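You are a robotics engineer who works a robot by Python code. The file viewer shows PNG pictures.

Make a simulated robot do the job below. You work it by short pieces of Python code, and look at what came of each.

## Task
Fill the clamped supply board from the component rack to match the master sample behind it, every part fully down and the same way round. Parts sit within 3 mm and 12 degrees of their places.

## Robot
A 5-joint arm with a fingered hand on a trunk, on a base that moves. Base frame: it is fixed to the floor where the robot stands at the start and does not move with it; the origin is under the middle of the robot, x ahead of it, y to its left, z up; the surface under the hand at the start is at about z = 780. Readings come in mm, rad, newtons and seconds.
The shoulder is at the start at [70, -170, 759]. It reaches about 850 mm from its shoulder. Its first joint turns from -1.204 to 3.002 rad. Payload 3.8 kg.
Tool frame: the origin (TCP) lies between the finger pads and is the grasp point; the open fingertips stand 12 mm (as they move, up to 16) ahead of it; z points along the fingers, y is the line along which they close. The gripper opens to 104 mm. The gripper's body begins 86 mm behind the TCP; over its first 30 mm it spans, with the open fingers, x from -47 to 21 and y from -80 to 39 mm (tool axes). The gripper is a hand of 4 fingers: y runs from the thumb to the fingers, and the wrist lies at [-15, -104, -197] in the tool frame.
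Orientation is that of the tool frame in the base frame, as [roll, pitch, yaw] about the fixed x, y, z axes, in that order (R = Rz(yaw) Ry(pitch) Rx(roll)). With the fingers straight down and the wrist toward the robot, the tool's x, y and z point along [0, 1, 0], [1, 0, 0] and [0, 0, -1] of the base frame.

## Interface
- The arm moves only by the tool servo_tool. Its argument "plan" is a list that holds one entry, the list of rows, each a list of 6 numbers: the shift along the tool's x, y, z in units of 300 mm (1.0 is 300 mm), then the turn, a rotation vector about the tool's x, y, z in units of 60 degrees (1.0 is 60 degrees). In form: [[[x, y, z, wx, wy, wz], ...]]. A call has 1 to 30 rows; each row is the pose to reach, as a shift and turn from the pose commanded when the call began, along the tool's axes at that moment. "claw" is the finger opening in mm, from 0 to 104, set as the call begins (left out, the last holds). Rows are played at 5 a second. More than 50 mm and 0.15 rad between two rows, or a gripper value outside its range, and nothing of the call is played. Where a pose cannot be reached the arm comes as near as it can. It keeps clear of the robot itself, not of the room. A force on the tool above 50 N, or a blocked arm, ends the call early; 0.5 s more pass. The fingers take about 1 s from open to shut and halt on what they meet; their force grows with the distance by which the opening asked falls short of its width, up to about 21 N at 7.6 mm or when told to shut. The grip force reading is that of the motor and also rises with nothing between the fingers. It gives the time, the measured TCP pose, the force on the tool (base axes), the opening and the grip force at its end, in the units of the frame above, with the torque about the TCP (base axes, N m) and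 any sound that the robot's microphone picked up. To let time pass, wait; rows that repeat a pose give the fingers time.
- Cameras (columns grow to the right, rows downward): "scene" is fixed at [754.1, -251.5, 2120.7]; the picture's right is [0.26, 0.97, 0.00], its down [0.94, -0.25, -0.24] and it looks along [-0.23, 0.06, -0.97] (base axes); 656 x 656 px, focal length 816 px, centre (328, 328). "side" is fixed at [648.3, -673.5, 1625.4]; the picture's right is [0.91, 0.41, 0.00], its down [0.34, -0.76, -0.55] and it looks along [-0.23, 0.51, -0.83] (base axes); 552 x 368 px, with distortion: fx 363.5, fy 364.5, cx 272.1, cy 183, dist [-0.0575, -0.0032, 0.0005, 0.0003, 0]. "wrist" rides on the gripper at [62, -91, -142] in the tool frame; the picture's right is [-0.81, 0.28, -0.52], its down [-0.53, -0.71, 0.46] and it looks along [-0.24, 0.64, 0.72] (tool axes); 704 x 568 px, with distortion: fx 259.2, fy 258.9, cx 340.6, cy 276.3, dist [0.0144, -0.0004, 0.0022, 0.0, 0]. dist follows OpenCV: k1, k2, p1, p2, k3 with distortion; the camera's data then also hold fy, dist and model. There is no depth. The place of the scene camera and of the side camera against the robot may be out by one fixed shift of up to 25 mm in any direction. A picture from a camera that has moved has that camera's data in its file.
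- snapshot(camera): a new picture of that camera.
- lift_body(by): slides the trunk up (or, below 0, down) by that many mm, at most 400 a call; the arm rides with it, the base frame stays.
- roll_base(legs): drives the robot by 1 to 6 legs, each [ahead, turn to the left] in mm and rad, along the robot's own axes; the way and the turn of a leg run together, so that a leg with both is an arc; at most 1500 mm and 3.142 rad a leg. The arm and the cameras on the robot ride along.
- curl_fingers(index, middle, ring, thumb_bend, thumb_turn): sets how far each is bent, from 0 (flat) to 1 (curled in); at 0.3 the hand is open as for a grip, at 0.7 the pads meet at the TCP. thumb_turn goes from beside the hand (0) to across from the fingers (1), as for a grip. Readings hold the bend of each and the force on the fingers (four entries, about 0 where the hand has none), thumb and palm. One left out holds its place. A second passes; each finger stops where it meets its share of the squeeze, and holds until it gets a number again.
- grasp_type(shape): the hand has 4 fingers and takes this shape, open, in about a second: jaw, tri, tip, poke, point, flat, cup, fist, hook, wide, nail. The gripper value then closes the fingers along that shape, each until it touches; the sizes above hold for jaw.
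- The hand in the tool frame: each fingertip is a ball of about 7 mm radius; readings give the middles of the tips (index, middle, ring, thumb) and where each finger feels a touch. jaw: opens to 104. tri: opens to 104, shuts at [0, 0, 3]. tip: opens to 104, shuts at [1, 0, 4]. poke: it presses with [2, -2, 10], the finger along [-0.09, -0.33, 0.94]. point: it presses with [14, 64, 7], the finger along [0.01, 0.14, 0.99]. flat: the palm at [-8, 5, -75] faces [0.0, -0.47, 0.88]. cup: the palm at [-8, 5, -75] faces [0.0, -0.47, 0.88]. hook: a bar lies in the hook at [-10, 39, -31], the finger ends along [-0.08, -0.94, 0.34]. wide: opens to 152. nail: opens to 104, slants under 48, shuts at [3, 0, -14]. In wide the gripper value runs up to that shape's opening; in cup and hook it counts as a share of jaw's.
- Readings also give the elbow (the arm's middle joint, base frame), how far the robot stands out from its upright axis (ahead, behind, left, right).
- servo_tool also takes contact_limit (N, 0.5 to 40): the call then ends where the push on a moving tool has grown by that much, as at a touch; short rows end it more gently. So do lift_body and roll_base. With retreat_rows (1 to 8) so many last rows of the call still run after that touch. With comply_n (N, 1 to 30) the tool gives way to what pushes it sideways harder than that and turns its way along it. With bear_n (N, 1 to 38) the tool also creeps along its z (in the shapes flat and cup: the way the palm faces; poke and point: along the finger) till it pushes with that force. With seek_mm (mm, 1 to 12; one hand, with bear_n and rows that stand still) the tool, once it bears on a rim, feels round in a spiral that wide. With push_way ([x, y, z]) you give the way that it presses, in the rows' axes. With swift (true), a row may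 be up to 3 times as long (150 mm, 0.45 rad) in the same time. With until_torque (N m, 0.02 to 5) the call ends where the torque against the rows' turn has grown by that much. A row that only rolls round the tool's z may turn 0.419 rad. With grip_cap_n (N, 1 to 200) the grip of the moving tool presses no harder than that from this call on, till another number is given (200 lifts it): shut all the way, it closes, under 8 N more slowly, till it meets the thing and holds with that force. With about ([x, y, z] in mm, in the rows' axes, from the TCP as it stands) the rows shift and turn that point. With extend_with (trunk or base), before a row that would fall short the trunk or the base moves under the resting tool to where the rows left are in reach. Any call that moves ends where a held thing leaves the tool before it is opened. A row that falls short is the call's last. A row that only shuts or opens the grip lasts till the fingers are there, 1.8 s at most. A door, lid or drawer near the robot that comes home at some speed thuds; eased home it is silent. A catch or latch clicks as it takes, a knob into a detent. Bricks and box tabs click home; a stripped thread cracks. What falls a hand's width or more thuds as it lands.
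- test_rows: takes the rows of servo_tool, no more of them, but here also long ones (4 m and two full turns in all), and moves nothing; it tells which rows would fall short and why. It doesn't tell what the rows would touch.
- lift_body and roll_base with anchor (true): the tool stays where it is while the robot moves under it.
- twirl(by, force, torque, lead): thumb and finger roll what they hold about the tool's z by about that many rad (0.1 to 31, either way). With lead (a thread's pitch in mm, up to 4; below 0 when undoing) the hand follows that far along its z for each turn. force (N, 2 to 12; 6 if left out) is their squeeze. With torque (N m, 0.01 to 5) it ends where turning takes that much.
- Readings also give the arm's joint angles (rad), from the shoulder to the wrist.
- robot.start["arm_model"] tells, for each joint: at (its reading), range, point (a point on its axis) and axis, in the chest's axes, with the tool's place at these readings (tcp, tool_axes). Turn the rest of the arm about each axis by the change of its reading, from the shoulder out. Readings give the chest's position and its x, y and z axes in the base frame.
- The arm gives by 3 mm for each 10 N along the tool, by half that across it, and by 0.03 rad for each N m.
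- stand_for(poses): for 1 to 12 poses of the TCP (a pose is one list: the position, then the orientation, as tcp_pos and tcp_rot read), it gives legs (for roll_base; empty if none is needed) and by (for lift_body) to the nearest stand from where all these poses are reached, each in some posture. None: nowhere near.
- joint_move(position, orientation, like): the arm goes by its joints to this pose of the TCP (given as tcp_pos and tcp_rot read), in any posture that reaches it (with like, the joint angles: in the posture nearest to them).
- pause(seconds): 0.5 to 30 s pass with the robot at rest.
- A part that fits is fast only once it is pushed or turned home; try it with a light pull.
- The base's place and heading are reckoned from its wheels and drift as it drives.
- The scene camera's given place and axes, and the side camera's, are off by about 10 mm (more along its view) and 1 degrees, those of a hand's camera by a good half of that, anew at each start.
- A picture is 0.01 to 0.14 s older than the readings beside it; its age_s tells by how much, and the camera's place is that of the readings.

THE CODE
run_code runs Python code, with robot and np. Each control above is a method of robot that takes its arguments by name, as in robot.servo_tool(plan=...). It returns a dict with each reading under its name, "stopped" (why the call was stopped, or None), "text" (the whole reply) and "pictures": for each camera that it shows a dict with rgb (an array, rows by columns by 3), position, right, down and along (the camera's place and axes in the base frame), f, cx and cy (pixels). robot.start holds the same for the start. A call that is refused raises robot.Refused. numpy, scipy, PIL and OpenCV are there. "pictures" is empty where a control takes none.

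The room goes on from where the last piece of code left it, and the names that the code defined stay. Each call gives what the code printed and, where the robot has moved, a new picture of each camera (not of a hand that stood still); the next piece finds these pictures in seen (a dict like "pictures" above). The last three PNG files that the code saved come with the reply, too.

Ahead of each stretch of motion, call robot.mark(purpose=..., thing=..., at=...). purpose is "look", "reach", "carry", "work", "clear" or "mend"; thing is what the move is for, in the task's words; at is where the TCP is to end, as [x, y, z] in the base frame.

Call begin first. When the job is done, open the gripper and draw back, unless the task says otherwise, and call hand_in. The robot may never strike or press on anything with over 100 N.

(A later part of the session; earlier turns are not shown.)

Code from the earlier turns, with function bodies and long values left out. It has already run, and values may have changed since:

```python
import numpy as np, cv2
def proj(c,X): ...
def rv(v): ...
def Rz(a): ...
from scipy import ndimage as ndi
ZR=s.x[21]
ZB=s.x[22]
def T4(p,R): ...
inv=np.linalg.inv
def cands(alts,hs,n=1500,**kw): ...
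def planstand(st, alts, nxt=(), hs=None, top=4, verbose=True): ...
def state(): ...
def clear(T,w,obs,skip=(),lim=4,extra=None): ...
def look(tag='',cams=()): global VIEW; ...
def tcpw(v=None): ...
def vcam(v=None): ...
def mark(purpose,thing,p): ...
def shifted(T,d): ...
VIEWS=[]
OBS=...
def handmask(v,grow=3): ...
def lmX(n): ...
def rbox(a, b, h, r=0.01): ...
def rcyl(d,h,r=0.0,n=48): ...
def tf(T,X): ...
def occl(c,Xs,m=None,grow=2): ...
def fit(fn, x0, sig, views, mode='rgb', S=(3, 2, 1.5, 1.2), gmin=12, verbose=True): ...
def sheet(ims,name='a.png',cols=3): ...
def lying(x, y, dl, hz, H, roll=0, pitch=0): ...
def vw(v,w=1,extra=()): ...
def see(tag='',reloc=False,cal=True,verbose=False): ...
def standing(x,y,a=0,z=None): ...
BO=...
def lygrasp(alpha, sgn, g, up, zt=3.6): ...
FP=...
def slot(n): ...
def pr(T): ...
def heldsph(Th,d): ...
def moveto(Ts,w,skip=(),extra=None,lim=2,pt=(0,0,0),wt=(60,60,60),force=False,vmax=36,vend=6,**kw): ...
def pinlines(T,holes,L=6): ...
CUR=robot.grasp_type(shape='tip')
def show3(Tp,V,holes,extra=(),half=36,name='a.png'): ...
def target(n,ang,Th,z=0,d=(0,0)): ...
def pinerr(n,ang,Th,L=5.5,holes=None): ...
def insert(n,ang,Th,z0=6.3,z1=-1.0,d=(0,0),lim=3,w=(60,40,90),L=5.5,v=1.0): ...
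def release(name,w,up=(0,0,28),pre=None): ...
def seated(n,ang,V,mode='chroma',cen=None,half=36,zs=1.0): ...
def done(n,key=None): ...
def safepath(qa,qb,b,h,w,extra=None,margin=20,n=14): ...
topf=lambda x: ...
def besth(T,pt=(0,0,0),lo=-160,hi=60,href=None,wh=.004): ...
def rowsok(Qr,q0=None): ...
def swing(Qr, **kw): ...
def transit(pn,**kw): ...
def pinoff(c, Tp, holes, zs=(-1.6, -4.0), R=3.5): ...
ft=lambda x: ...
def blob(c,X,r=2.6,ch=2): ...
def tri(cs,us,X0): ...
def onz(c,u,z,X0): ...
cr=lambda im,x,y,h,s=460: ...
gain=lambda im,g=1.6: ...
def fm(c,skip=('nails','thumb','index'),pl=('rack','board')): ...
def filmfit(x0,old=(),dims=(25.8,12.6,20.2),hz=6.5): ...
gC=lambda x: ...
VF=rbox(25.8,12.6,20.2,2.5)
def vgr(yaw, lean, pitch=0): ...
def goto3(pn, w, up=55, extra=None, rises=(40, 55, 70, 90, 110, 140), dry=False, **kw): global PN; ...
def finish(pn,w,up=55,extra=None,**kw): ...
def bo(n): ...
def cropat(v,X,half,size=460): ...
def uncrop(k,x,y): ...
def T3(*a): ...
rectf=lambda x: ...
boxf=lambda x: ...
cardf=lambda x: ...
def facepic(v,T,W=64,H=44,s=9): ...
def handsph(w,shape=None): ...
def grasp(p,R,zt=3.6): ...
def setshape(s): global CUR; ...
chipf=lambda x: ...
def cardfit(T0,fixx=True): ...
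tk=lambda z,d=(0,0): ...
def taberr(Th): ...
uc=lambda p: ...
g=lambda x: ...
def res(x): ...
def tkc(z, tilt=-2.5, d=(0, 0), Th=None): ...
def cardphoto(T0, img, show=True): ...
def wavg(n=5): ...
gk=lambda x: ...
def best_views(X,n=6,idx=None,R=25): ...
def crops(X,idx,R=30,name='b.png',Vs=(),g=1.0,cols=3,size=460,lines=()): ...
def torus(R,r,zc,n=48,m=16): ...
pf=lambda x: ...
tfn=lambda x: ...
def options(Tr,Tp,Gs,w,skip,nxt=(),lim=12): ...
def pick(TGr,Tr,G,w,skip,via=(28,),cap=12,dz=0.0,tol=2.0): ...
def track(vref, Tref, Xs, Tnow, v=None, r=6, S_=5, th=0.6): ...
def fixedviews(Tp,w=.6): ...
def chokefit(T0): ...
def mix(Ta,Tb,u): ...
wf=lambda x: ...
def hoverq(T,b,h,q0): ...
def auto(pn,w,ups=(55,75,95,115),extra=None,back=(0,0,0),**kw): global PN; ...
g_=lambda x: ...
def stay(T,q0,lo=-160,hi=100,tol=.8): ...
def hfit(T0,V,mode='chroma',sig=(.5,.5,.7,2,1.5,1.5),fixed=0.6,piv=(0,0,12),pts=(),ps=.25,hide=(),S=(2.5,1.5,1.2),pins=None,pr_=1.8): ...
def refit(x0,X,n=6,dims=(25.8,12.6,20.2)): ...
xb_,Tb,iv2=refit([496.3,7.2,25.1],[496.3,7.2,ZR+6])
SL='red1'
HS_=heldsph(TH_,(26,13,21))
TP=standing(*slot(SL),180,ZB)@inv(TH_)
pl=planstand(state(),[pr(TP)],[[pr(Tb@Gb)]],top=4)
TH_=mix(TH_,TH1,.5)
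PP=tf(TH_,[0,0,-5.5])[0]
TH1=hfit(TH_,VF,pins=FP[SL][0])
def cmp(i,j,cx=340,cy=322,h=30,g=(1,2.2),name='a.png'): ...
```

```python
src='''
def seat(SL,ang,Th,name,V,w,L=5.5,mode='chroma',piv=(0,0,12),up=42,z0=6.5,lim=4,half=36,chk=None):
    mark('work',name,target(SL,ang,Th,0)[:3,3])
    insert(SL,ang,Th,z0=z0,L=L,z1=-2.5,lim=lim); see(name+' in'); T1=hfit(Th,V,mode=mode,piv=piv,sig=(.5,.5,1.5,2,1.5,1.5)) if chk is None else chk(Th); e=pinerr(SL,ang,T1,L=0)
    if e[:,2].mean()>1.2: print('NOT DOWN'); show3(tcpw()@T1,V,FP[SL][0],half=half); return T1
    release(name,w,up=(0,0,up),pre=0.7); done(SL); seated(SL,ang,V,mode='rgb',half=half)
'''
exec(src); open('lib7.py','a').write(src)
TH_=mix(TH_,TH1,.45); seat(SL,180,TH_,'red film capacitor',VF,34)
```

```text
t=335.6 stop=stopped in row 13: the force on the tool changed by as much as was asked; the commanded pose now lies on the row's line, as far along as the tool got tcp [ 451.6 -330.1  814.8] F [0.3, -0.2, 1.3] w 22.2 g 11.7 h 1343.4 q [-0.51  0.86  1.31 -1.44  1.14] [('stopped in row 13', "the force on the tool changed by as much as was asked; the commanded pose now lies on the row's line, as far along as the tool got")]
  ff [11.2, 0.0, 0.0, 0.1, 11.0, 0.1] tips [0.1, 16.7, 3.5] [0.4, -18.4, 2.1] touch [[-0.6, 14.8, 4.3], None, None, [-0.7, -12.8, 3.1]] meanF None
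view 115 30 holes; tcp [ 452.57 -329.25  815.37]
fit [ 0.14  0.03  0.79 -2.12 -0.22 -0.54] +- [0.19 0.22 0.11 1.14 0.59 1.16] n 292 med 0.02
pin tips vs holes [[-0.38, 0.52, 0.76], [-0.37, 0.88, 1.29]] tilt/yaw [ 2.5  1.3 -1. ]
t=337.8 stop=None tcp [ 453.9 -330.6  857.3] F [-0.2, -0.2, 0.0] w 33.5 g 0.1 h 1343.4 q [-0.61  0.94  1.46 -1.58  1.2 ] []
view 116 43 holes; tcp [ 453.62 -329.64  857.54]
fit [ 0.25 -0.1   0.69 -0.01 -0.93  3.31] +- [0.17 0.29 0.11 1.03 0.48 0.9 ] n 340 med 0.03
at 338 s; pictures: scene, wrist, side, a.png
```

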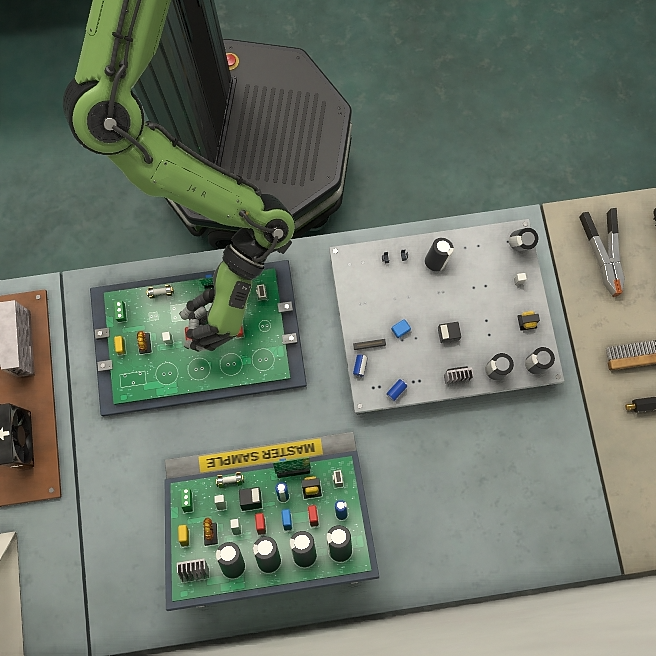

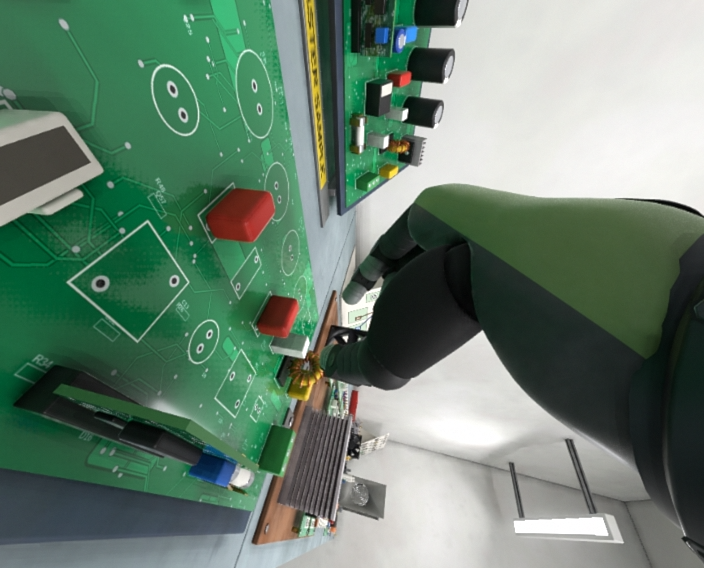

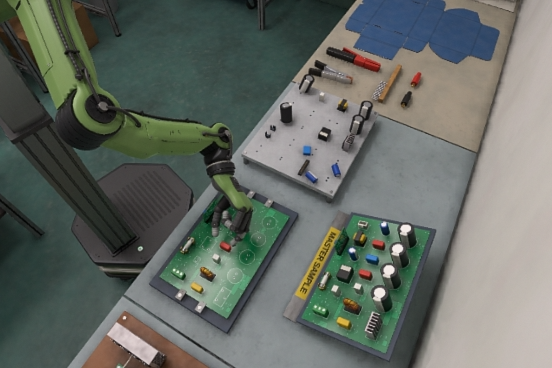

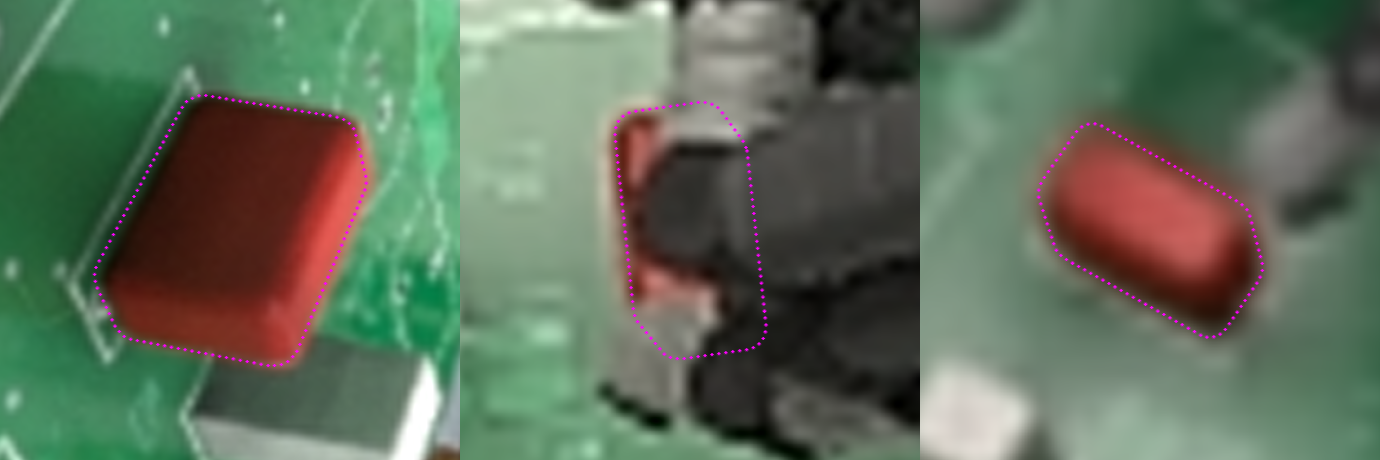

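```python
def stfit(n,V,idx,ang=0,mode='rgb',hide=(),sig=(.6,.6,1.5,1,1,2)):
    g=lambda x:T4([*(slot(n)+x[:2]),ZB+x[2]],rv(np.radians(x[3:]))@Rz(np.radians(ang))); vs=[]
    for i in idx:
        c=vcam(VIEWS[i]); vs.append((c,occl(c,list(hide),handmask(VIEWS[i])) if len(hide) else handmask(VIEWS[i]),1))
    print(n,end=' '); x=fit(lambda x:[tf(g(x),V)],np.zeros(6),sig,vs,mode=mode); return g(x)
V21=rbox(26.2,13,21,2.5)
Ta=stfit('red1',V21,[116]); Tb_=stfit('red2',V21,[116]); stfit('red2',V21,[116,114,113,107,106,105,100,99]);
crops([*slot('red1'),ZB+10],[116],R=22,Vs=[tf(standing(*slot('red1'),0,ZB),V21)],name='a.png',size=600,g=1.5); crops([*slot('red2'),ZB+10],[116],R=22,Vs=[tf(standing(*slot('red2'),0,ZB),V21)],name='b.png',size=600,g=1.5)
```

```text
red1 fit [-0.52  0.88 -0.05 -0.07  0.09 -1.69] +- [0.32 0.41 0.2  0.8  0.51 0.88] n 305 med 0.04
red2 fit [ 0.25 -0.14 -0.42  0.83  0.95 -1.16] +- [0.2  0.13 0.13 0.33 0.32 0.27] n 348 med 0.04
red2 fit [-0.16  0.03 -0.03 -0.76  0.53 -0.79] +- [0.03 0.02 0.02 0.09 0.11 0.06] n 1276 med 0.19
at 338 s; pictures: a.png, b.png
```

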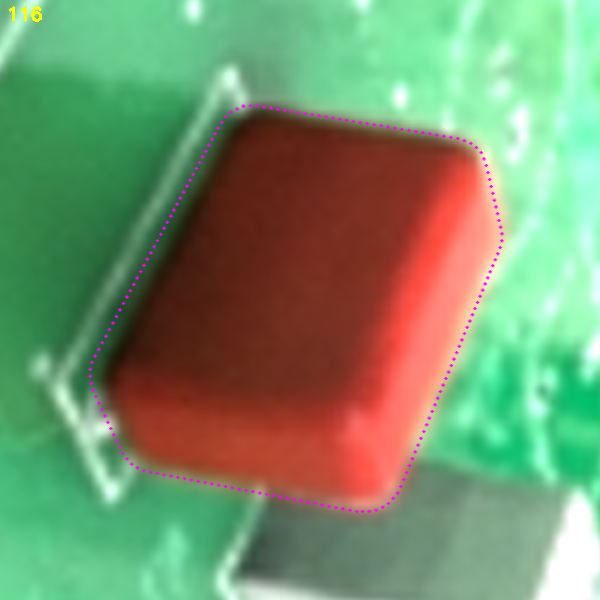

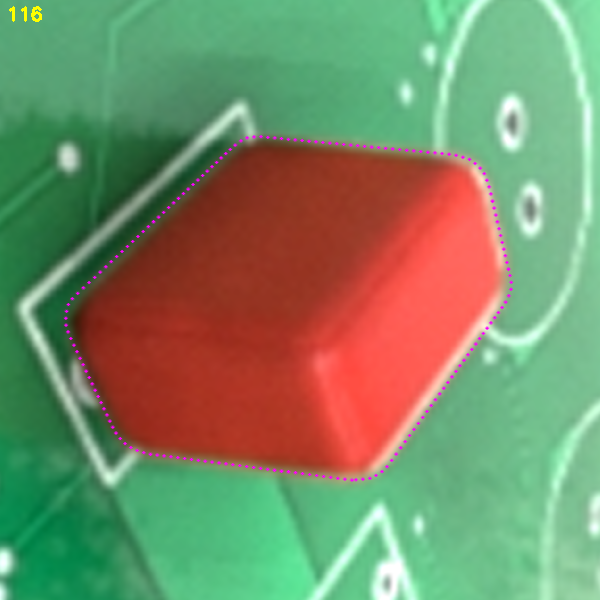

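```python
TeA=lying(547.5,-68.2,-20.6,8.5,31)
def sh_(G,dx): return T4([dx,0,0],np.eye(3))@G
o2=options(Tb,standing(*slot('blue'),180,ZB),[((a,g_),sh_(lygrasp(a,-1,g_,2.8),.8)) for a in(34,40) for g_ in(13,15)],32,('blue',),[[pr(TeA@lygrasp(40,-1,18,1))]],lim=14)
```

```text
(34, 13) c=13.44 leg 0,10 h 1343 [-0.11  0.79  1.26 -1.47  2.76] [(2.5, 'index', 'rsock'), (4.6, 'nails', 'rsock')] [(12.9, 'middle', 'B_red2'), (13.1, 'thumb', 'B_red2')]
(34, 15) c=13.35 leg 0,10 h 1343 [-0.11  0.79  1.27 -1.48  2.76] [(3.3, 'index', 'rsock'), (4.6, 'nails', 'rsock')] [(13.8, 'thumb', 'B_red2')]
(40, 13) c=14.93 leg -0,7 h 1263 [-0.15  0.88  1.54 -1.66  2.8 ] [(2.5, 'index', 'rsock'), (4.5, 'nails', 'rsock'), (13.0, 'ring', 'rack')] []
(40, 15) c=15.44 leg 0,7 h 1263 [-0.15  0.88  1.55 -1.66  2.8 ] [(3.3, 'index', 'rsock'), (4.7, 'nails', 'rsock'), (13.0, 'ring', 'rack')] []
at 338 s; pictures: none, as the robot has not moved
```

```python
Gb=sh_(lygrasp(34,-1,14,2.8),.8); o2=options(Tb,standing(*slot('blue'),180,ZB),[(34,Gb)],32,('blue',),[[pr(TeA@lygrasp(40,-1,18,1))]],lim=14); pn=o2[0][3]; TGr=Tb@Gb
mark('reach','blue film capacitor',TGr[:3,3]); auto(pn,32,ups=(45,60,80,100),claw=32); print(CUR['fingertips'])
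crops([496.3,7.2,ZR+6],(VIEW['i'],),R=30,Vs=[tf(Tb,VF)],lines=pinlines(Tb,FP['yel'][0],5))
```

```text
34 c=13.32 leg -0,10 h 1343 [-0.11  0.79  1.26 -1.47  2.76] [(2.9, 'index', 'rsock'), (4.8, 'nails', 'rsock')] [(13.4, 'thumb', 'B_red2'), (13.9, 'middle', 'B_red2')]
rows 17 dh 0 arm path ({}, (112, 'B_card')) min sv 0.4 drive ({}, (98, 'capD'), -188) end [491.   6. 884.] []
t=341.5 stop=None tcp [ 520.2 -119.   883.1] F [-0.2, 0.1, 1.1] w 32.1 g 0.1 h 1343.4 q [-0.14  0.85  1.4  -1.62  2.77] []
t=343.0 stop=None tcp [492.5   1.8 883.3] F [-0.7, 0.5, 0.7] w 32.1 g 0.0 h 1343.4 q [-0.14  0.85  1.4  -1.63  2.77] []
base [-188.  -220.3] 83.06
relocate score 7.7/9 shift [ 1.25 -4.25] deg -0.25
view 117 9 holes; tcp [491.93   5.15 883.27]
stand [-188. -219.] 83.3 planned [-188. -221.] 83.8
residual [0.2 0.3 0. ]
[[-0.3, 22.6, 4.0], [-8.9, -3.9, -48.3], [-24.8, -7.8, -54.6], [0.1, -24.5, 2.8]]
at 343 s; pictures: scene, wrist, side, b.png
```

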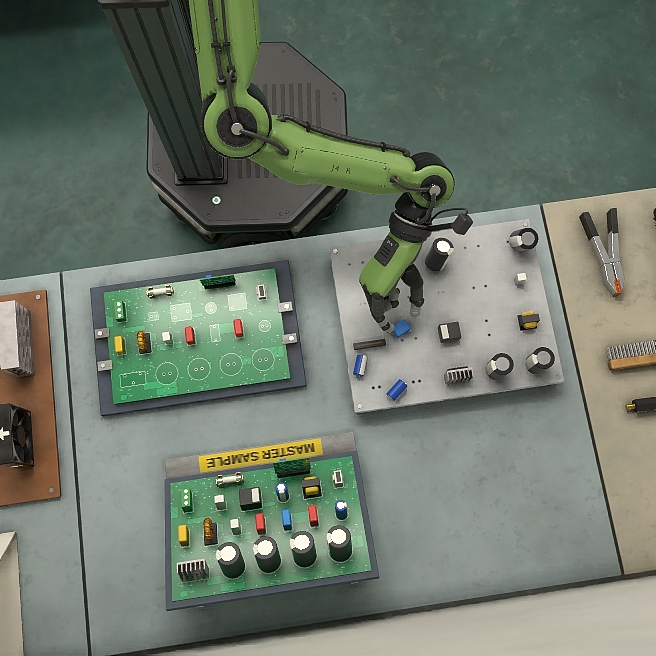

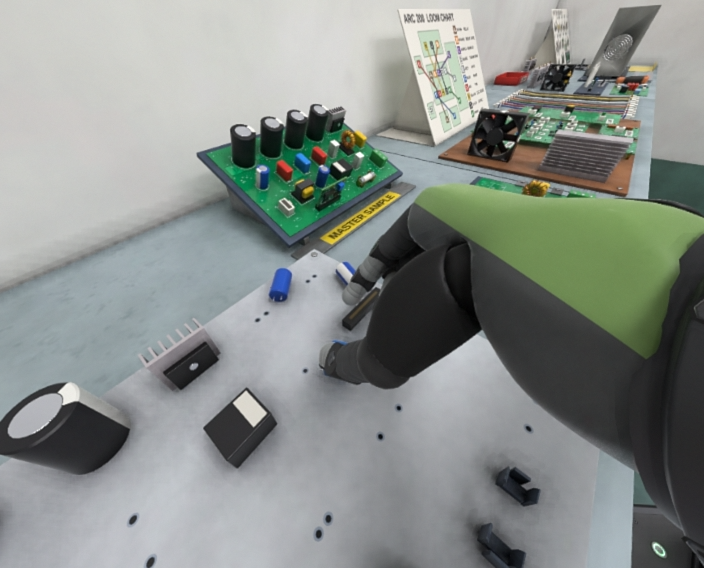

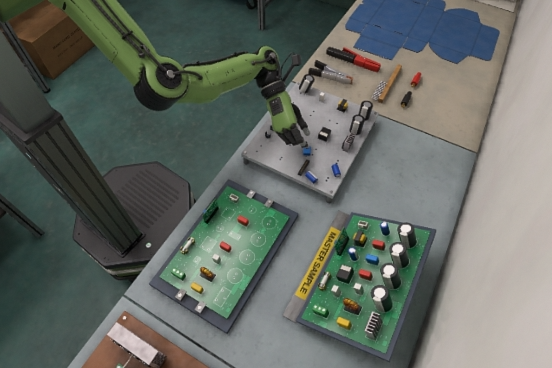

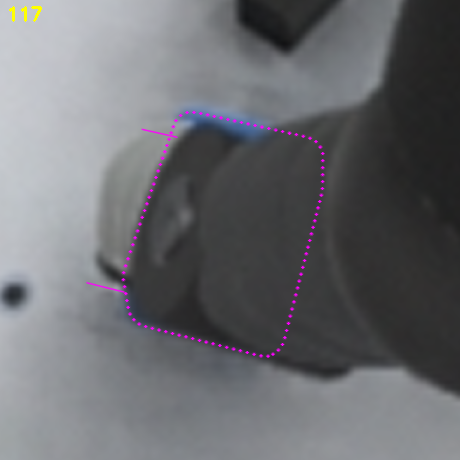

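```python
Gb=lygrasp(34,-1,14,2.8); TGr=Tb@Gb
moveto([shifted(TGr,[0,0,15])],32,pt=(0,0,3.6),skip=('blue',),vend=3,vmax=20); see('blue hover'); print((inv(Tb)@tcpw())[:3,3].round(2),Gb[:3,3].round(2))
pick(TGr,Tb,Gb,32,('blue',),via=(10,),dz=-0.2)
x,Tr=filmfit(xb_); TH_=inv(tcpw())@Tr; print(inv(TH_).round(2)[:3])
SL='blue'; OBS.pop('blue'); HS_=heldsph(TH_,(26,13,21)); TP=standing(*slot(SL),180,ZB)@inv(TH_); print(fm(clear(TP,35,OBS,lim=14))); pl=planstand(state(),[pr(TP)],[[pr(TeA@lygrasp(40,-1,18,1))]],top=4)
```

```text
ori err [-0.6 -1.2 -0.1] near {}
t=344.6 stop=None tcp [489.    4.6 853.2] F [0.6, -0.6, 0.0] w 32.1 g 0.1 h 1343.4 q [-0.13  0.81  1.32 -1.52  2.76] []
view 118 9 holes; tcp [490.73   5.03 853.69]
[  0.18 -20.69  16.46] [ 0.   -5.78 16.01]
near {('index', 'rsock'): 2.2}
goal err [ 0. -0.  0.] deg [0. 0. 0.] q [-0.11  0.79  1.27 -1.47  2.76]
t=346.0 stop=None tcp [490.2   5.9 838.4] F [0.7, 0.4, 0.4] w 32.1 g 0.1 h 1343.4 q [-0.12  0.79  1.27 -1.47  2.76] []
  ff [0.1, 0.0, 0.1, 0.0, 0.0, 0.0] tips [-0.3, 22.6, 4.0] [0.1, -24.5, 2.8] touch None meanF None
view 119 14 holes; tcp [491.4    5.48 838.81]
grasp off [ 0.31 -0.02 -0.36] [-0.1  0.  -0.2]
t=347.7 stop=None tcp [490.2   6.  838.5] F [-0.9, -0.6, -0.3] w 21.1 g 12.1 h 1343.4 q [-0.12  0.79  1.27 -1.47  2.76] []
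  ff [10.9, 0.0, 0.0, 0.0, 11.0, 0.1] tips [0.7, 16.6, 3.5] [-0.1, -20.1, 2.1] touch [[0.3, 11.8, 3.9], None, None, [0.1, -14.6, 3.3]] meanF [0.04, -0.41, 0.14]
view 120 14 holes; tcp [491.28   5.51 838.87]
tips [[500.6, -8.4, 9.8], [483.8, 24.2, 10.6]]
fit [495.81   8.72  26.16] +- [0.06 0.07 0.35] n 166 med 0.03
pins [(np.float64(1.4), 6), (np.float64(-0.2), 60)]
[[-0.02 -1.   -0.01 -0.88]
 [-0.56  0.    0.83 -5.81]
 [-0.83  0.02 -0.56 15.58]]
[(12.7, 'thumb', 'B_red2')]
c=12.63 alt0 leg 89,-7.9 base -171,-132,75 h 1343 q [-0.67  0.87  1.33 -1.44  1.25] k 2.3 kz 2.2 e 0.00 detour 38
c=12.83 alt0 leg 187,2.1 base -169,-33,85 h 1383 q [-0.83  0.72  0.94 -1.03  1.45] k 2.0 kz 1.9 e 0.00 detour 421
c=12.96 alt0 leg 48,-12.1 base -177,-173,71 h 1303 q [-0.56  0.92  1.48 -1.62  1.13] k 2.5 kz 2.3 e 0.00 detour 24
c=13.34 alt0 leg 0,-13.5 base -187,-219,70 h 1263 q [-0.43  0.95  1.56 -1.76  1.01] k 2.7 kz 2.1 e 0.00 detour 22
at 348 s; pictures: scene, wrist, side, a.png
```

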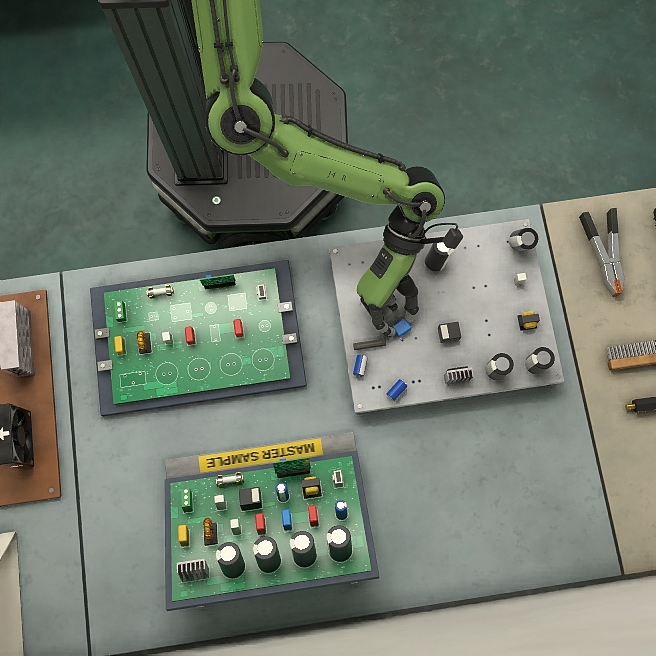

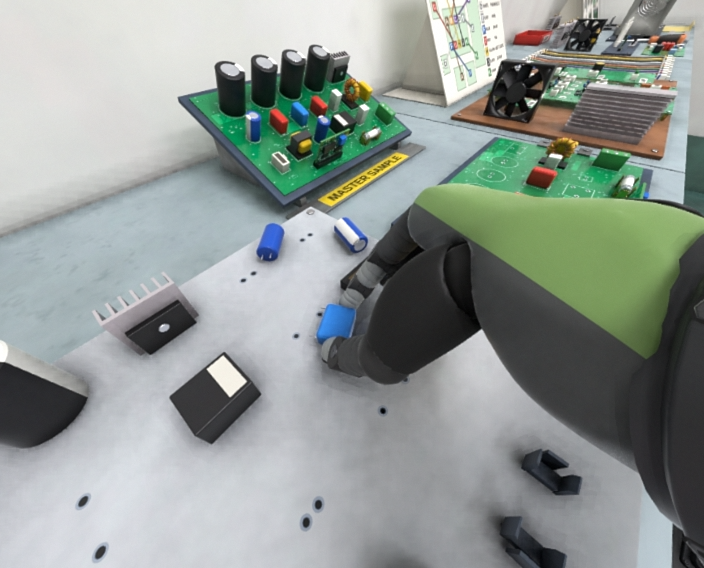

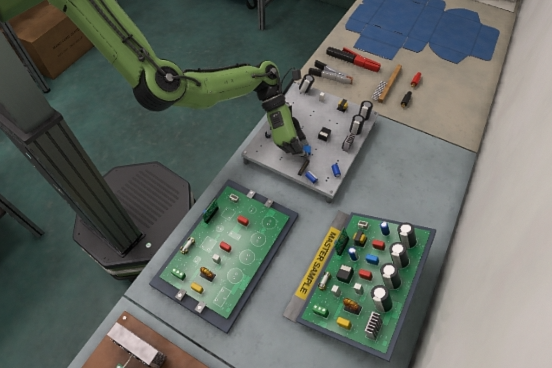

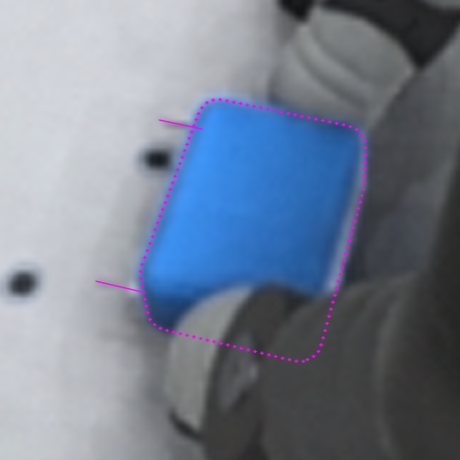

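```python
VE=rcyl(17,31,1.0)
def elfit(x0,X,n=8):
    iv=best_views(X,n,R=20); g=lambda x:lying(x[0],x[1],x[2],x[3]/2,x[4])
    x=fit(lambda x:[tf(g(x),rcyl(x[3],x[4],1.0))],x0,[2,2,4,1,1],[vw(VIEWS[i]) for i in iv],mode='rgb'); print(iv); return x,g(x),iv
xeA,TeA,ivA=elfit([547.5,-68.2,-20.6,17,31],[547.5,-68.2,ZR+8]); xeB,TeB,ivB=elfit([595.5,-16.4,128.5,17,31],[595.5,-16.4,ZR+8])
crops([547.5,-68.2,ZR+8],ivA,R=26,Vs=[tf(TeA,VE)],name='a.png',cols=4,size=345); crops([595.5,-16.4,ZR+8],ivB,R=26,Vs=[tf(TeB,VE)],name='b.png',cols=4,size=345)
```

```text
fit [547.57 -67.43 -20.99  17.1   32.25] +- [0.05 0.03 0.18 0.03 0.1 ] n 629 med 0.11
[119, 57, 72, 9, 88, 96, 79, 0]
fit [595.13 -15.64 129.52  17.47  31.94] +- [0.04 0.03 0.17 0.04 0.08] n 675 med 0.08
[83, 119, 103, 73, 45, 9, 91, 79]
at 348 s; pictures: a.png, b.png
```

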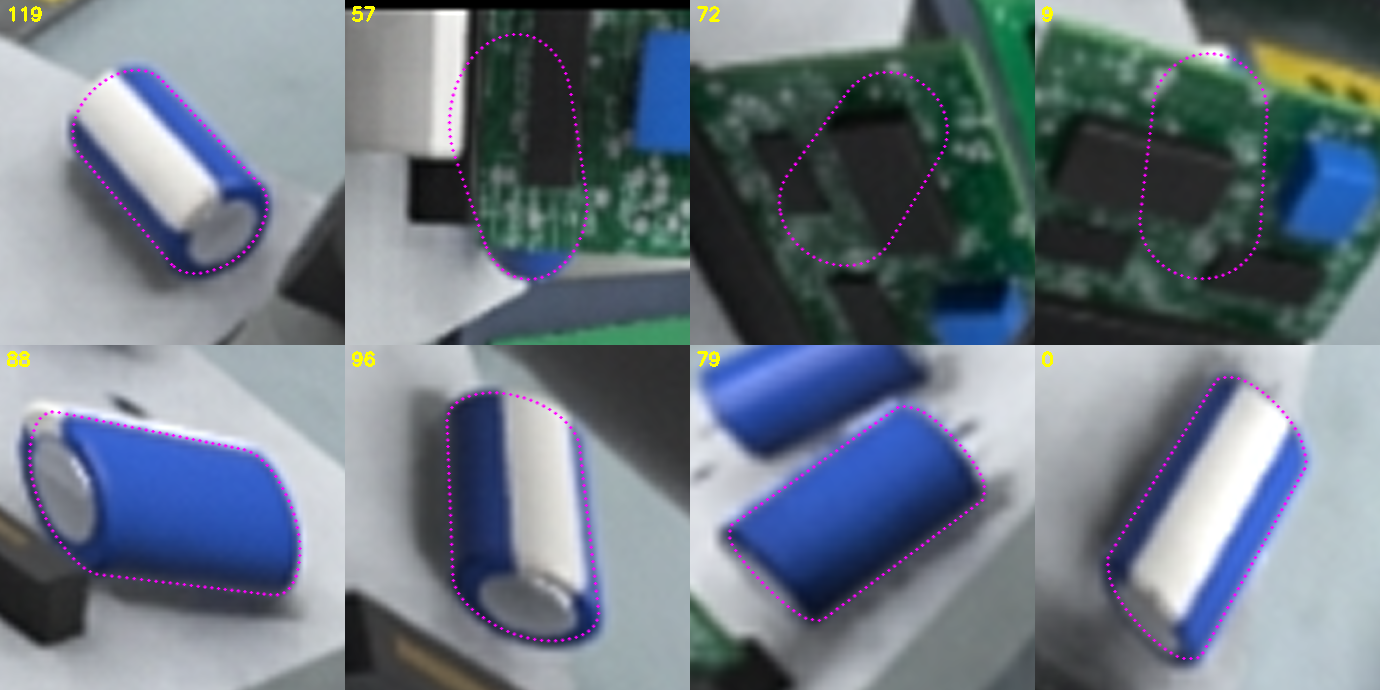

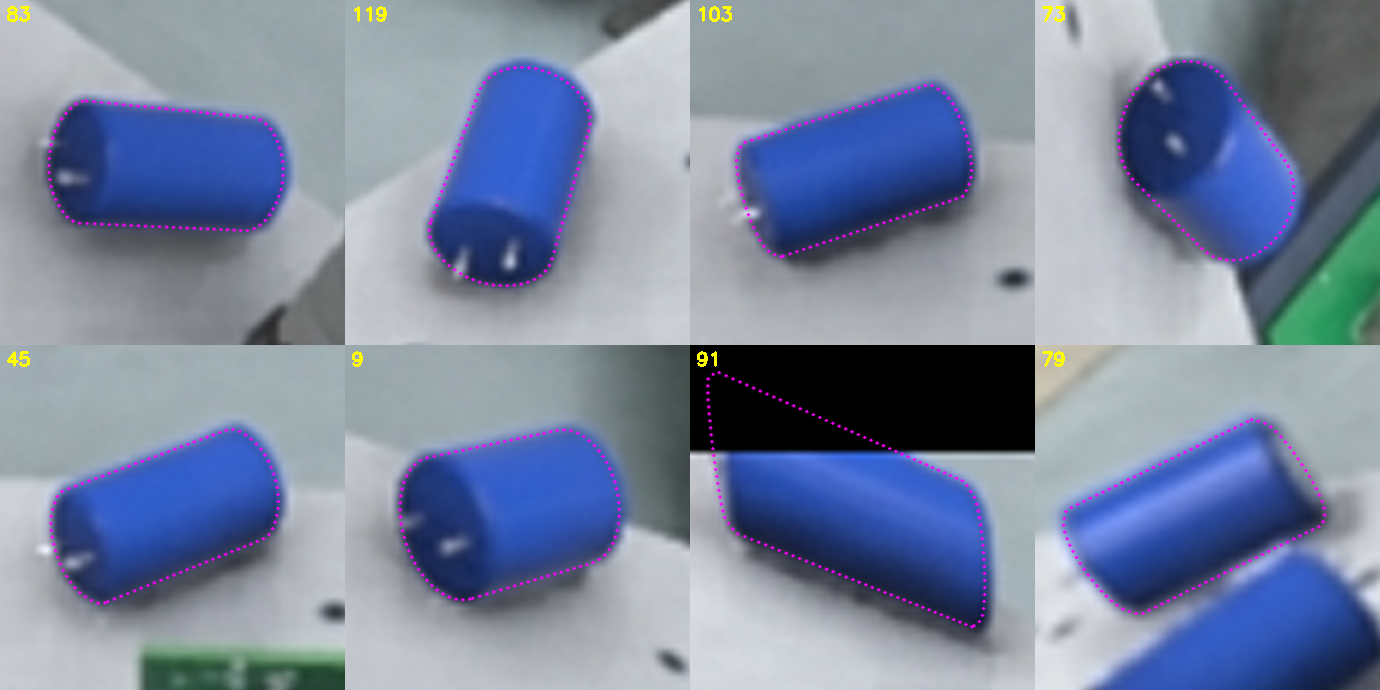

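```python
src='''
def stripe(v,T,r,zs,c=None,mask=None,wid=None):
    # middle of the white stripe round the part's z (degrees from part x), from one view
    c=c or vcam(v); ph=np.radians(np.arange(0,360,1.)); N=np.c_[np.cos(ph),np.sin(ph),0*ph]; val=[]
    for z in zs:
        X=tf(T,N*r+[0,0,z]); d=c['position']-X; ok=((N@T[:3,:3].T)*d).sum(1)/np.linalg.norm(d,axis=1)>.25; u=proj(c,X); g=ndi.map_coordinates(c['rgb'][...,0].astype(float),[u[:,1],u[:,0]],order=1)
        if mask is not None: ok&=mask[np.clip(u[:,1].round().astype(int),0,mask.shape[0]-1),np.clip(u[:,0].round().astype(int),0,mask.shape[1]-1)]==0
        val.append(np.where(ok,g,np.nan))
    with np.errstate(all='ignore'):
        import warnings; warnings.simplefilter('ignore'); p=np.nanmean(val,0)
    d=np.roll(p,-2)-np.roll(p,2)
    if np.isnan(d).all(): return None
    a,b=np.nanargmax(d),np.nanargmin(d); return int(a),int(b),round(float(d[a])),round(float(d[b])),int((b-a)%360),float((a+((b-a)%360)/2)%360)
def elpose(x,phi,d=17.8,H=32): return lying(x[0],x[1],x[2],d/2,H)@T4([0,0,0],Rz(np.radians(phi)))
'''
exec(src); open('lib7.py','a').write(src)
iv=[119,120,96,95,0,88,4,3,110]; g=lambda x:lying(x[0],x[1],x[2],x[3]/2,x[4])
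xeA=fit(lambda x:[tf(g(x),rcyl(x[3],x[4],1.0))],xeA,[2,2,4,1,1],[vw(VIEWS[i]) for i in [119,120,96,95,0,88,79]],mode='rgb'); TeA=g(xeA)
for i in iv[:8]: print(i,stripe(VIEWS[i],TeA,9.2,np.arange(8,26,2.)))
def pinscore(T,vs,ph):
    s=0
    for v in vs:
        c=vcam(v); g_=c['rgb'][...,0].astype(float); g_=cv2.GaussianBlur(g_,(0,0),.5)-cv2.GaussianBlur(g_,(0,0),2)
        X=np.array([[sg*3.75*np.cos(ph),sg*3.75*np.sin(ph),z] for sg in(-1,1) for z in np.linspace(-1,-4.8,6)]); u=proj(c,tf(T,X)); s+=ndi.map_coordinates(g_,[u[:,1],u[:,0]],order=3).mean()
    return s
for i in (119,120,73,74,45,9,83,44):
    sc=[pinscore(TeB,[VIEWS[i]],np.radians(p)) for p in range(180)]; print('elB',i,np.argmax(sc),round(max(sc)))
print(TeB[:3,:3].round(2),TeA[:3,:3].round(2))
```

```text
fit [547.65 -67.43 -20.89  17.13  32.32] +- [0.04 0.03 0.17 0.03 0.09] n 630 med 0.1
119 (276, 334, 64, -46, 58, 305.0)
120 (276, 334, 67, -49, 58, 305.0)
96 (275, 332, 35, -59, 57, 303.5)
95 (274, 332, 36, -56, 58, 303.0)
0 (275, 333, 68, -47, 58, 304.0)
88 (276, 153, 38, -7, 237, 34.5)
4 (275, 332, 81, -46, 57, 303.5)
3 (275, 330, 45, -15, 55, 302.5)
elB 119 168 53
elB 120 168 47
elB 73 168 44
elB 74 168 32
elB 45 168 26
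elB 9 166 32
elB 83 165 25
elB 44 170 26
[[-0.77  0.    0.64]
 [-0.64  0.   -0.77]
 [ 0.   -1.    0.  ]] [[ 0.36  0.   -0.93]
 [ 0.93  0.    0.36]
 [ 0.   -1.    0.  ]]
at 348 s; pictures: none, as the robot has not moved
```

```python
TeA=lying(*xeA[:3],8.8,32); TeB=lying(*xeB[:3],8.8,32); PHI=dict(elA=304,elB=168); HEAD=dict(el1=0,el2=90)
O2=dict(OBS,B_blue=bo('blue')); hs=np.arange(1000,1481,40.)
def bestpost(T):
    o,pc=cands([pr(T)],hs,q1s=np.arange(-1.0,2.4,.02))
    if not len(o): return 'none'
    i=pc.argmin(); return f"pc {pc[i]:.1f} base {o[i,0]:.0f},{o[i,1]:.0f},{np.degrees(o[i,2]):.0f} h {o[i,3]:.0f} q {o[i,4:9].round(1)}"
for nm,Tr_,sg,sl in(('elB',TeB,-1,'el1'),('elA',TeA,-1,'el2'),('elA',TeA,1,'el1'),('elB',TeB,-1,'el2')):
    for a in(25,35,45):
        G=lygrasp(a,sg,19,.6); Tq=standing(*slot(sl),HEAD[sl]-PHI[nm],ZB)@G
        print(nm,sg,sl,a,'PICK',fm(clear(Tr_@G,26,O2,skip=(nm,),lim=8))[:3],bestpost(Tr_@G),'\n        PLACE',fm(clear(Tq,26,O2,lim=8))[:3],bestpost(Tq))
```

```text
elB -1 el1 25 PICK [] pc 2.1 base -6,-524,148 h 1040 q [ 2.4  2.1  0.9 -1.6 -0.4] 
        PLACE [(-18.1, 'thumb', 'B_card'), (1.1, 'index', 'B_red2'), (3.0, 'index', 'B_blue')] pc 0.0 base -18,301,-38 h 1320 q [ 0.4  0.   0.9 -0.1 -1.3]
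elB -1 el1 35 PICK [] pc 2.8 base -13,-601,140 h 1000 q [ 2.4  1.9  0.7 -1.5 -0.3] 
        PLACE [(-14.7, 'thumb', 'B_card'), (2.9, 'index', 'B_blue'), (5.4, 'index', 'B_red2')] pc 0.0 base -29,259,-35 h 1360 q [ 0.4  0.   0.9 -0.2 -1.2]
elB -1 el1 45 PICK [] pc 3.2 base -131,4,50 h 1000 q [-0.6  1.8  0.9  1.2  2.5] 
        PLACE [(-12.9, 'thumb', 'B_card'), (2.9, 'index', 'B_blue'), (5.7, 'nails', 'B_blue')] pc 0.0 base -34,200,-30 h 1400 q [ 0.3  0.   0.9 -0.3 -1. ]
elA -1 el2 25 PICK [] pc 0.4 base -11,532,2 h 1120 q [ 0.5  0.8  1.3 -1.6  1.8] 
        PLACE [(-18.6, 'cam', 'rack'), (7.1, 'thumb', 'clampb')] pc 1.4 base 0,-27,75 h 1440 q [-0.3  0.5  0.8 -1.7  1.3]
elA -1 el2 35 PICK [] pc 0.4 base -11,574,0 h 1120 q [ 0.5  0.8  1.3 -1.4  1.9] 
        PLACE [] pc 1.0 base -18,474,7 h 1080 q [ 0.2  1.1  1.3 -1.4  0.2]
elA -1 el2 45 PICK [] pc 0.3 base -16,613,0 h 1120 q [ 0.4  0.9  1.2 -1.2  2. ] 
        PLACE [] pc 0.6 base -8,543,0 h 1080 q [ 0.6  1.   1.  -1.2 -0.1]
elA 1 el1 25 PICK [] pc 0.0 base -172,-430,40 h 1080 q [ 1.1  0.   0.9 -1.2 -0.7] 
        PLACE [(-9.0, 'ring', 'B_red1'), (-4.4, 'middle', 'B_blue'), (-2.7, 'palm', 'B_choke')] pc 2.7 base -43,-671,98 h 1320 q [-0.5  0.8  0.9  0.9  2.1]
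elA 1 el1 35 PICK [] pc 0.0 base -188,-303,32 h 1160 q [ 0.8  0.   1.2 -1.1 -0.9] 
        PLACE [(-2.1, 'ring', 'B_blue'), (-0.6, 'ring', 'B_red1'), (1.3, 'middle', 'B_blue')] pc 2.6 base -5,-791,110 h 1360 q [-0.4  0.8  0.8  0.6  2. ]
elA 1 el1 45 PICK [] pc 0.0 base -29,-135,25 h 1480 q [ 0.1 -0.   0.9 -0.1 -1.1] 
        PLACE [(1.2, 'ring', 'B_blue'), (6.7, 'middle', 'B_blue'), (7.8, 'index', 'B_blue')] pc 2.1 base 1,-737,108 h 1400 q [-0.5  0.8  1.   0.4  1.9]
elB -1 el2 25 PICK [] pc 2.1 base -6,-524,148 h 1040 q [ 2.4  2.1  0.9 -1.6 -0.4] 
        PLACE [(-5.8, 'thumb', 'B_card'), (-1.3, 'thumb', 'B_red2'), (5.6, 'palm', 'B_card')] pc 0.0 base -110,-538,55 h 1360 q [ 0.1  0.1  1.2 -0.1 -1.2]
elB -1 el2 35 PICK [] pc 2.8 base -13,-601,140 h 1000 q [ 2.4  1.9  0.7 -1.5 -0.3] 
        PLACE [(0.6, 'thumb', 'B_red2')] pc 0.0 base -23,-531,55 h 1400 q [-0.   0.   1.3 -0.2 -1.2]
elB -1 el2 45 PICK [] pc 3.2 base -131,4,50 h 1000 q [-0.6  1.8  0.9  1.2  2.5] 
        PLACE [(2.5, 'thumb', 'B_red2')] pc 0.0 base -10,-561,63 h 1480 q [ 0.1  0.1  0.9 -0.  -0.9]
at 348 s; pictures: none, as the robot has not moved
```

```python
OBS['B_card']=('b',T4([367.5,-277.35,ZB],np.eye(3)),np.array([8.4,56,43.])); O2=dict(OBS,B_blue=bo('blue')); print(BO['blue'][2],BO['el1'][2])
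for nm,Tr_,sg,sl in(('elA',TeA,1,'el1'),('elB',TeB,-1,'el2')):
    for g_ in(21,25):
      for a in(35,40,45,50,55):
        G=lygrasp(a,sg,g_,.6); Tq=standing(*slot(sl),HEAD[sl]-PHI[nm],ZB)@G
        print(nm,g_,a,'PICK',fm(clear(Tr_@G,27,O2,skip=(nm,),lim=10))[:3],'PLACE',fm(clear(Tq,24,O2,lim=10))[:3])
for a in (25,35,45): 
    o,pc=cands([pr(TeB@lygrasp(a,-1,24,.6))],hs,q1s=np.arange(-1.0,1.0,.02)); 
    for h_ in hs[::2]:
        m=o[:,3]==h_
        if m.any(): i=np.nonzero(m)[0][pc[m].argmin()]; print(a,f"pc {pc[i]:.1f} base {o[i,0]:.0f},{o[i,1]:.0f},{np.degrees(o[i,2]):.0f} h {o[i,3]:.0f} q {o[i,4:9].round(1)}")
```

```text
[26. 13. 20.] [17. 17. 31.]
elA 21 35 PICK [] PLACE [(-1.9, 'ring', 'B_blue'), (1.2, 'ring', 'B_red1'), (3.3, 'middle', 'B_blue')]
elA 21 40 PICK [(9.7, 'thumb', 'rsock')] PLACE [(-0.1, 'ring', 'B_blue'), (5.5, 'ring', 'B_red1'), (6.1, 'middle', 'B_blue')]
elA 21 45 PICK [(9.0, 'thumb', 'rsock')] PLACE [(2.8, 'ring', 'B_blue'), (8.7, 'middle', 'B_blue'), (9.0, 'index', 'B_blue')]
elA 21 50 PICK [(8.3, 'thumb', 'rsock')] PLACE [(6.2, 'ring', 'B_blue')]
elA 21 55 PICK [(7.6, 'thumb', 'rsock')] PLACE [(9.7, 'ring', 'B_blue')]
elA 25 35 PICK [(7.2, 'thumb', 'rsock')] PLACE [(-0.1, 'ring', 'B_blue'), (4.6, 'ring', 'B_red1'), (7.3, 'middle', 'B_blue')]
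elA 25 40 PICK [(6.8, 'thumb', 'rsock')] PLACE [(2.9, 'ring', 'B_blue'), (9.1, 'ring', 'B_red1')]
elA 25 45 PICK [(6.4, 'thumb', 'rsock')] PLACE [(6.3, 'ring', 'B_blue')]
elA 25 50 PICK [(6.0, 'thumb', 'rsock')] PLACE [(9.9, 'ring', 'B_blue')]
elA 25 55 PICK [(5.4, 'thumb', 'rsock'), (8.0, 'index', 'rsock')] PLACE []
elB 21 35 PICK [] PLACE [(2.7, 'thumb', 'B_red2')]
elB 21 40 PICK [] PLACE [(3.7, 'thumb', 'B_red2')]
elB 21 45 PICK [] PLACE [(4.7, 'thumb', 'B_red2')]
elB 21 50 PICK [] PLACE [(5.4, 'thumb', 'B_red2')]
elB 21 55 PICK [] PLACE [(5.9, 'thumb', 'B_red2')]
elB 25 35 PICK [] PLACE [(6.2, 'thumb', 'B_red2')]
elB 25 40 PICK [] PLACE [(7.1, 'thumb', 'B_red2')]
elB 25 45 PICK [] PLACE [(7.7, 'thumb', 'B_red2')]
elB 25 50 PICK [] PLACE [(8.3, 'thumb', 'B_red2')]
elB 25 55 PICK [] PLACE [(8.8, 'thumb', 'B_red2')]
25 pc 3.6 base -8,335,20 h 1000 q [-0.7  2.   0.9  1.3  2. ]
25 pc 3.8 base -82,231,35 h 1080 q [-0.8  1.8  0.8  1.1  2. ]
25 pc 4.0 base -94,176,45 h 1160 q [-0.8  1.6  0.8  1.   2. ]
25 pc 4.3 base -73,139,53 h 1240 q [-0.9  1.4  0.9  0.9  1.9]
25 pc 4.1 base -5,-495,110 h 1320 q [-0.7  1.2  0.9  0.1  2.4]
25 pc 2.6 base -8,-365,102 h 1400 q [-0.6  1.   0.8  0.3  2. ]
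35 pc 3.4 base -123,88,42 h 1000 q [-0.7  1.9  0.9  1.2  2.3]
35 pc 3.6 base -82,163,40 h 1080 q [-0.7  1.7  0.9  1.2  2.2]
35 pc 3.7 base -89,108,50 h 1160 q [-0.8  1.5  0.9  1.1  2.1]
35 pc 3.9 base -50,115,55 h 1240 q [-0.8  1.3  0.8  1.   1.9]
35 pc 3.7 base -24,-422,100 h 1320 q [-0.6  1.1  0.9  0.4  2.2]
35 pc 3.4 base -4,-321,98 h 1400 q [-0.5  0.9  0.7  0.5  2. ]
45 pc 3.2 base -128,0,50 h 1000 q [-0.6  1.8  0.9  1.2  2.5]
45 pc 3.4 base -123,-7,55 h 1080 q [-0.6  1.6  0.8  1.1  2.4]
45 pc 3.5 base -102,-22,60 h 1160 q [-0.7  1.4  0.8  1.   2.2]
45 pc 3.8 base -45,17,60 h 1240 q [-0.7  1.3  0.9  1.   2.1]
45 pc 3.7 base -9,-26,70 h 1320 q [-0.7  1.   0.8  1.   1.9]
at 348 s; pictures: none, as the robot has not moved
```

```python
GeA=lygrasp(52,1,24,.6); GeB=lygrasp(35,-1,24,.6)
pl=planstand(state(),[pr(TP)],[[pr(TeA@GeA)]],top=4)
mark('carry','blue film capacitor',TP[:3,3]); auto(pl[0],23,ups=(50,65,85,105),extra=HS_,back=(0,0,45))
TH1=hfit(TH_,VF,pins=FP[SL][0]); show3(tcpw()@TH1,VF,FP[SL][0],half=36)
```

```text
c=4.96 alt0 leg -55,-0.0 base -194,-274,83 h 1343 q [-0.4   0.83  1.17 -1.55  1.12] k 2.5 kz 2.2 e 0.00 detour 0
c=5.30 alt0 leg -186,10.0 base -193,-405,93 h 1343 q [-0.17  0.8   0.92 -1.58  1.07] k 2.8 kz 2.2 e 0.00 detour 16
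c=5.49 alt0 leg -142,2.0 base -201,-360,85 h 1303 q [-0.24  0.86  1.19 -1.7   1.02] k 2.7 kz 2.0 e 0.00 detour 0
c=5.79 alt0 leg -0,-8.9 base -187,-219,74 h 1303 q [-0.47  0.9   1.42 -1.65  1.09] k 2.5 kz 2.2 e 0.00 detour 8
rows 18 dh 0 arm path ({}, (86, 'rack')) min sv 0.41 drive ({}, (86, 'rack'), -187) end [ 453. -289.  866.] []
t=351.8 stop=None tcp [ 458.9 -232.1  865.3] F [-0.6, 0.9, -0.1] w 20.9 g 11.3 h 1343.4 q [-0.48  0.9   1.33 -1.73  1.14] []
t=353.1 stop=None tcp [ 452.2 -286.1  867.1] F [0.8, -0.6, -0.4] w 20.9 g 12.3 h 1344.2 q [-0.47  0.9   1.32 -1.73  1.13] []
base [-194.2 -275.6] 83.7
relocate score 12.5/19 shift [0.25 2.5 ] deg 0.0
view 121 34 holes; tcp [ 452.46 -288.06  867.14]
stand [-195. -279.] 83.8 planned [-194. -274.] 83.3
residual [-0. -0.  0.]
pins [(0.6, 52), (0.6, 183)]
fit [ 0.16 -0.16 -0.38  0.72  2.51  0.22] +- [0.14 0.18 0.08 0.76 0.44 0.61] n 323 med 0.02
at 353 s; pictures: scene, wrist, side, a.png
```

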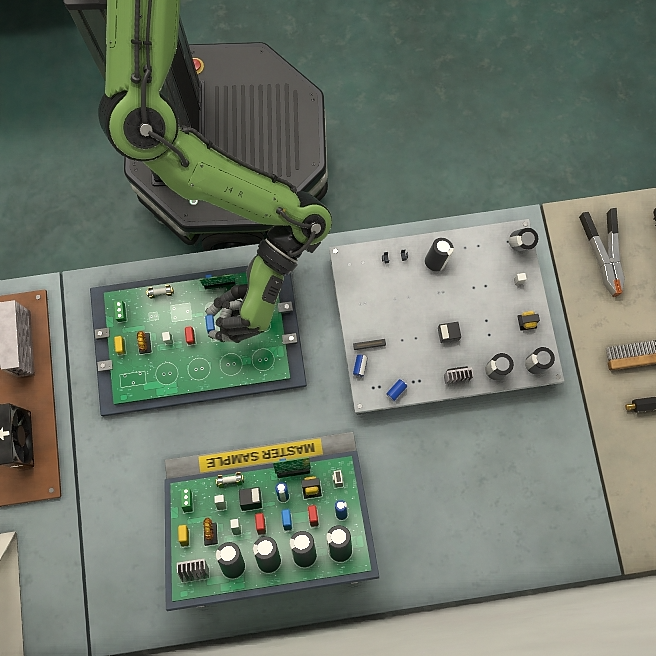

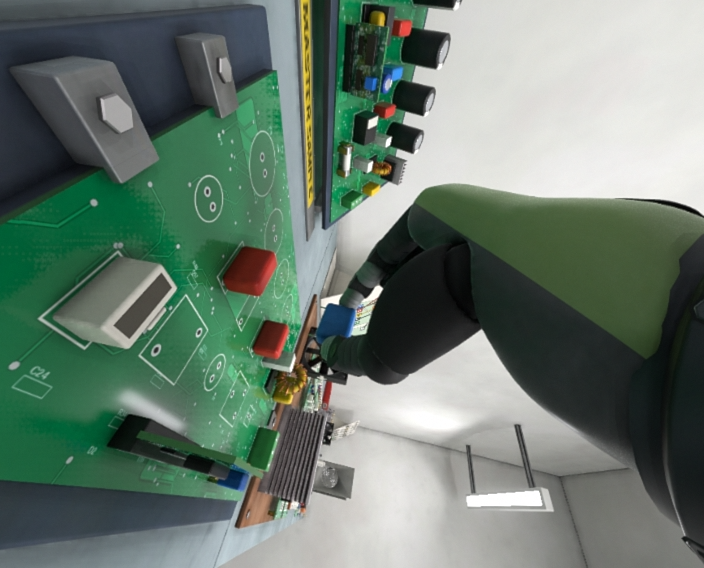

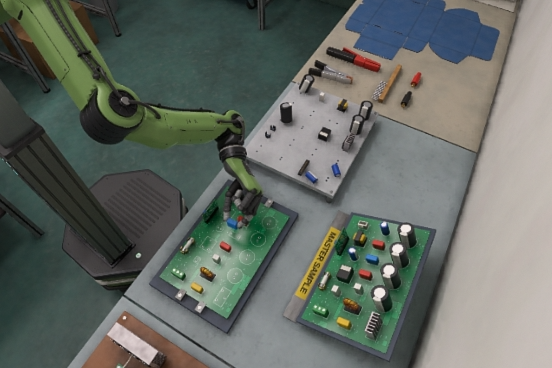

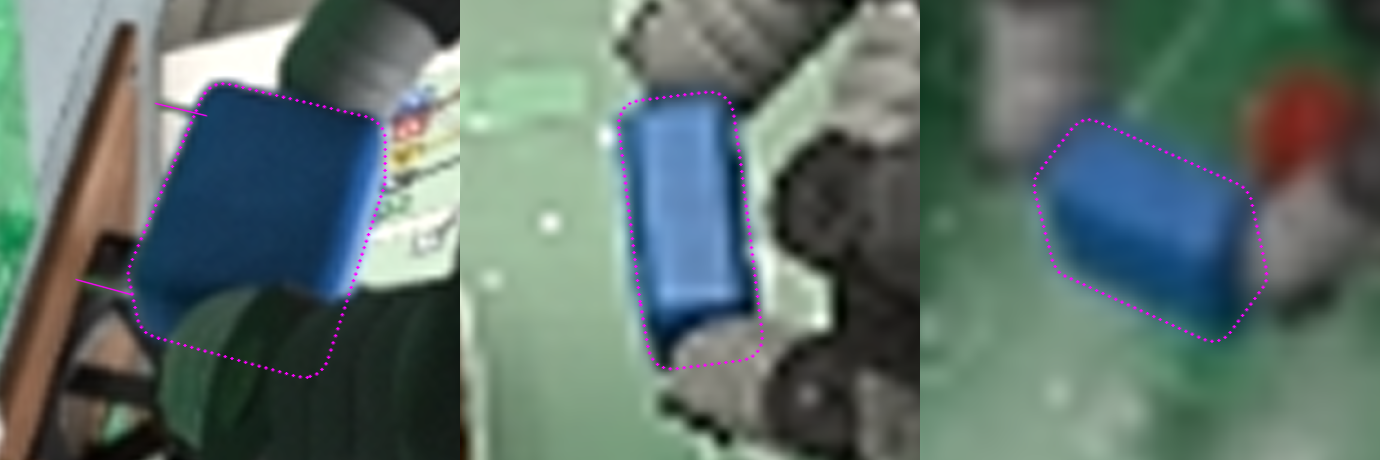

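```python
TH_=TH1; PP=tf(TH_,[0,0,-5.5])[0]; print(fm(clear(target(SL,180,TH_,0),34,OBS,lim=25)))
moveto([target(SL,180,TH_,28),target(SL,180,TH_,9)],23,extra=HS_,pt=PP,vend=3,vmax=26,skip=('board',))
see('blue over'); TH1=hfit(TH_,VF,pins=FP[SL][0]); pinerr(SL,180,TH1); pinerr(SL,180,TH_)
show3(tcpw()@TH1,VF,FP[SL][0],extra=np.array([lmX(f'b_{SL}_0'),lmX(f'b_{SL}_1')]),half=36)
```

```text
[(12.4, 'thumb', 'B_red2'), (14.5, 'middle', 'B_red2'), (17.4, 'index', 'B_red2')]
ori err [-2.5 -2.2  0.7] near {}
t=354.9 stop=None tcp [ 451.6 -287.9  826. ] F [-0.1, 0.5, 0.1] w 20.9 g 11.9 h 1342.9 q [-0.4   0.83  1.18 -1.58  1.09] []
view 122 18 holes; tcp [ 452.69 -287.03  825.06]
pins [(0.2, 50), (-1.7, 56)]
fit [-0.14  0.4   0.03 -1.4  -0.4  -0.61] +- [0.18 0.22 0.1  1.12 0.55 1.16] n 297 med 0.02
pin tips vs holes [[-0.14, 1.41, 3.66], [-0.13, 1.31, 3.0]] tilt/yaw [-1.3 -1.7  0.2]
pin tips vs holes [[-0.17, 1.51, 3.69], [-0.15, 1.16, 2.89]] tilt/yaw [-2.7 -2.1  0.8]
at 355 s; pictures: scene, wrist, side, a.png
```

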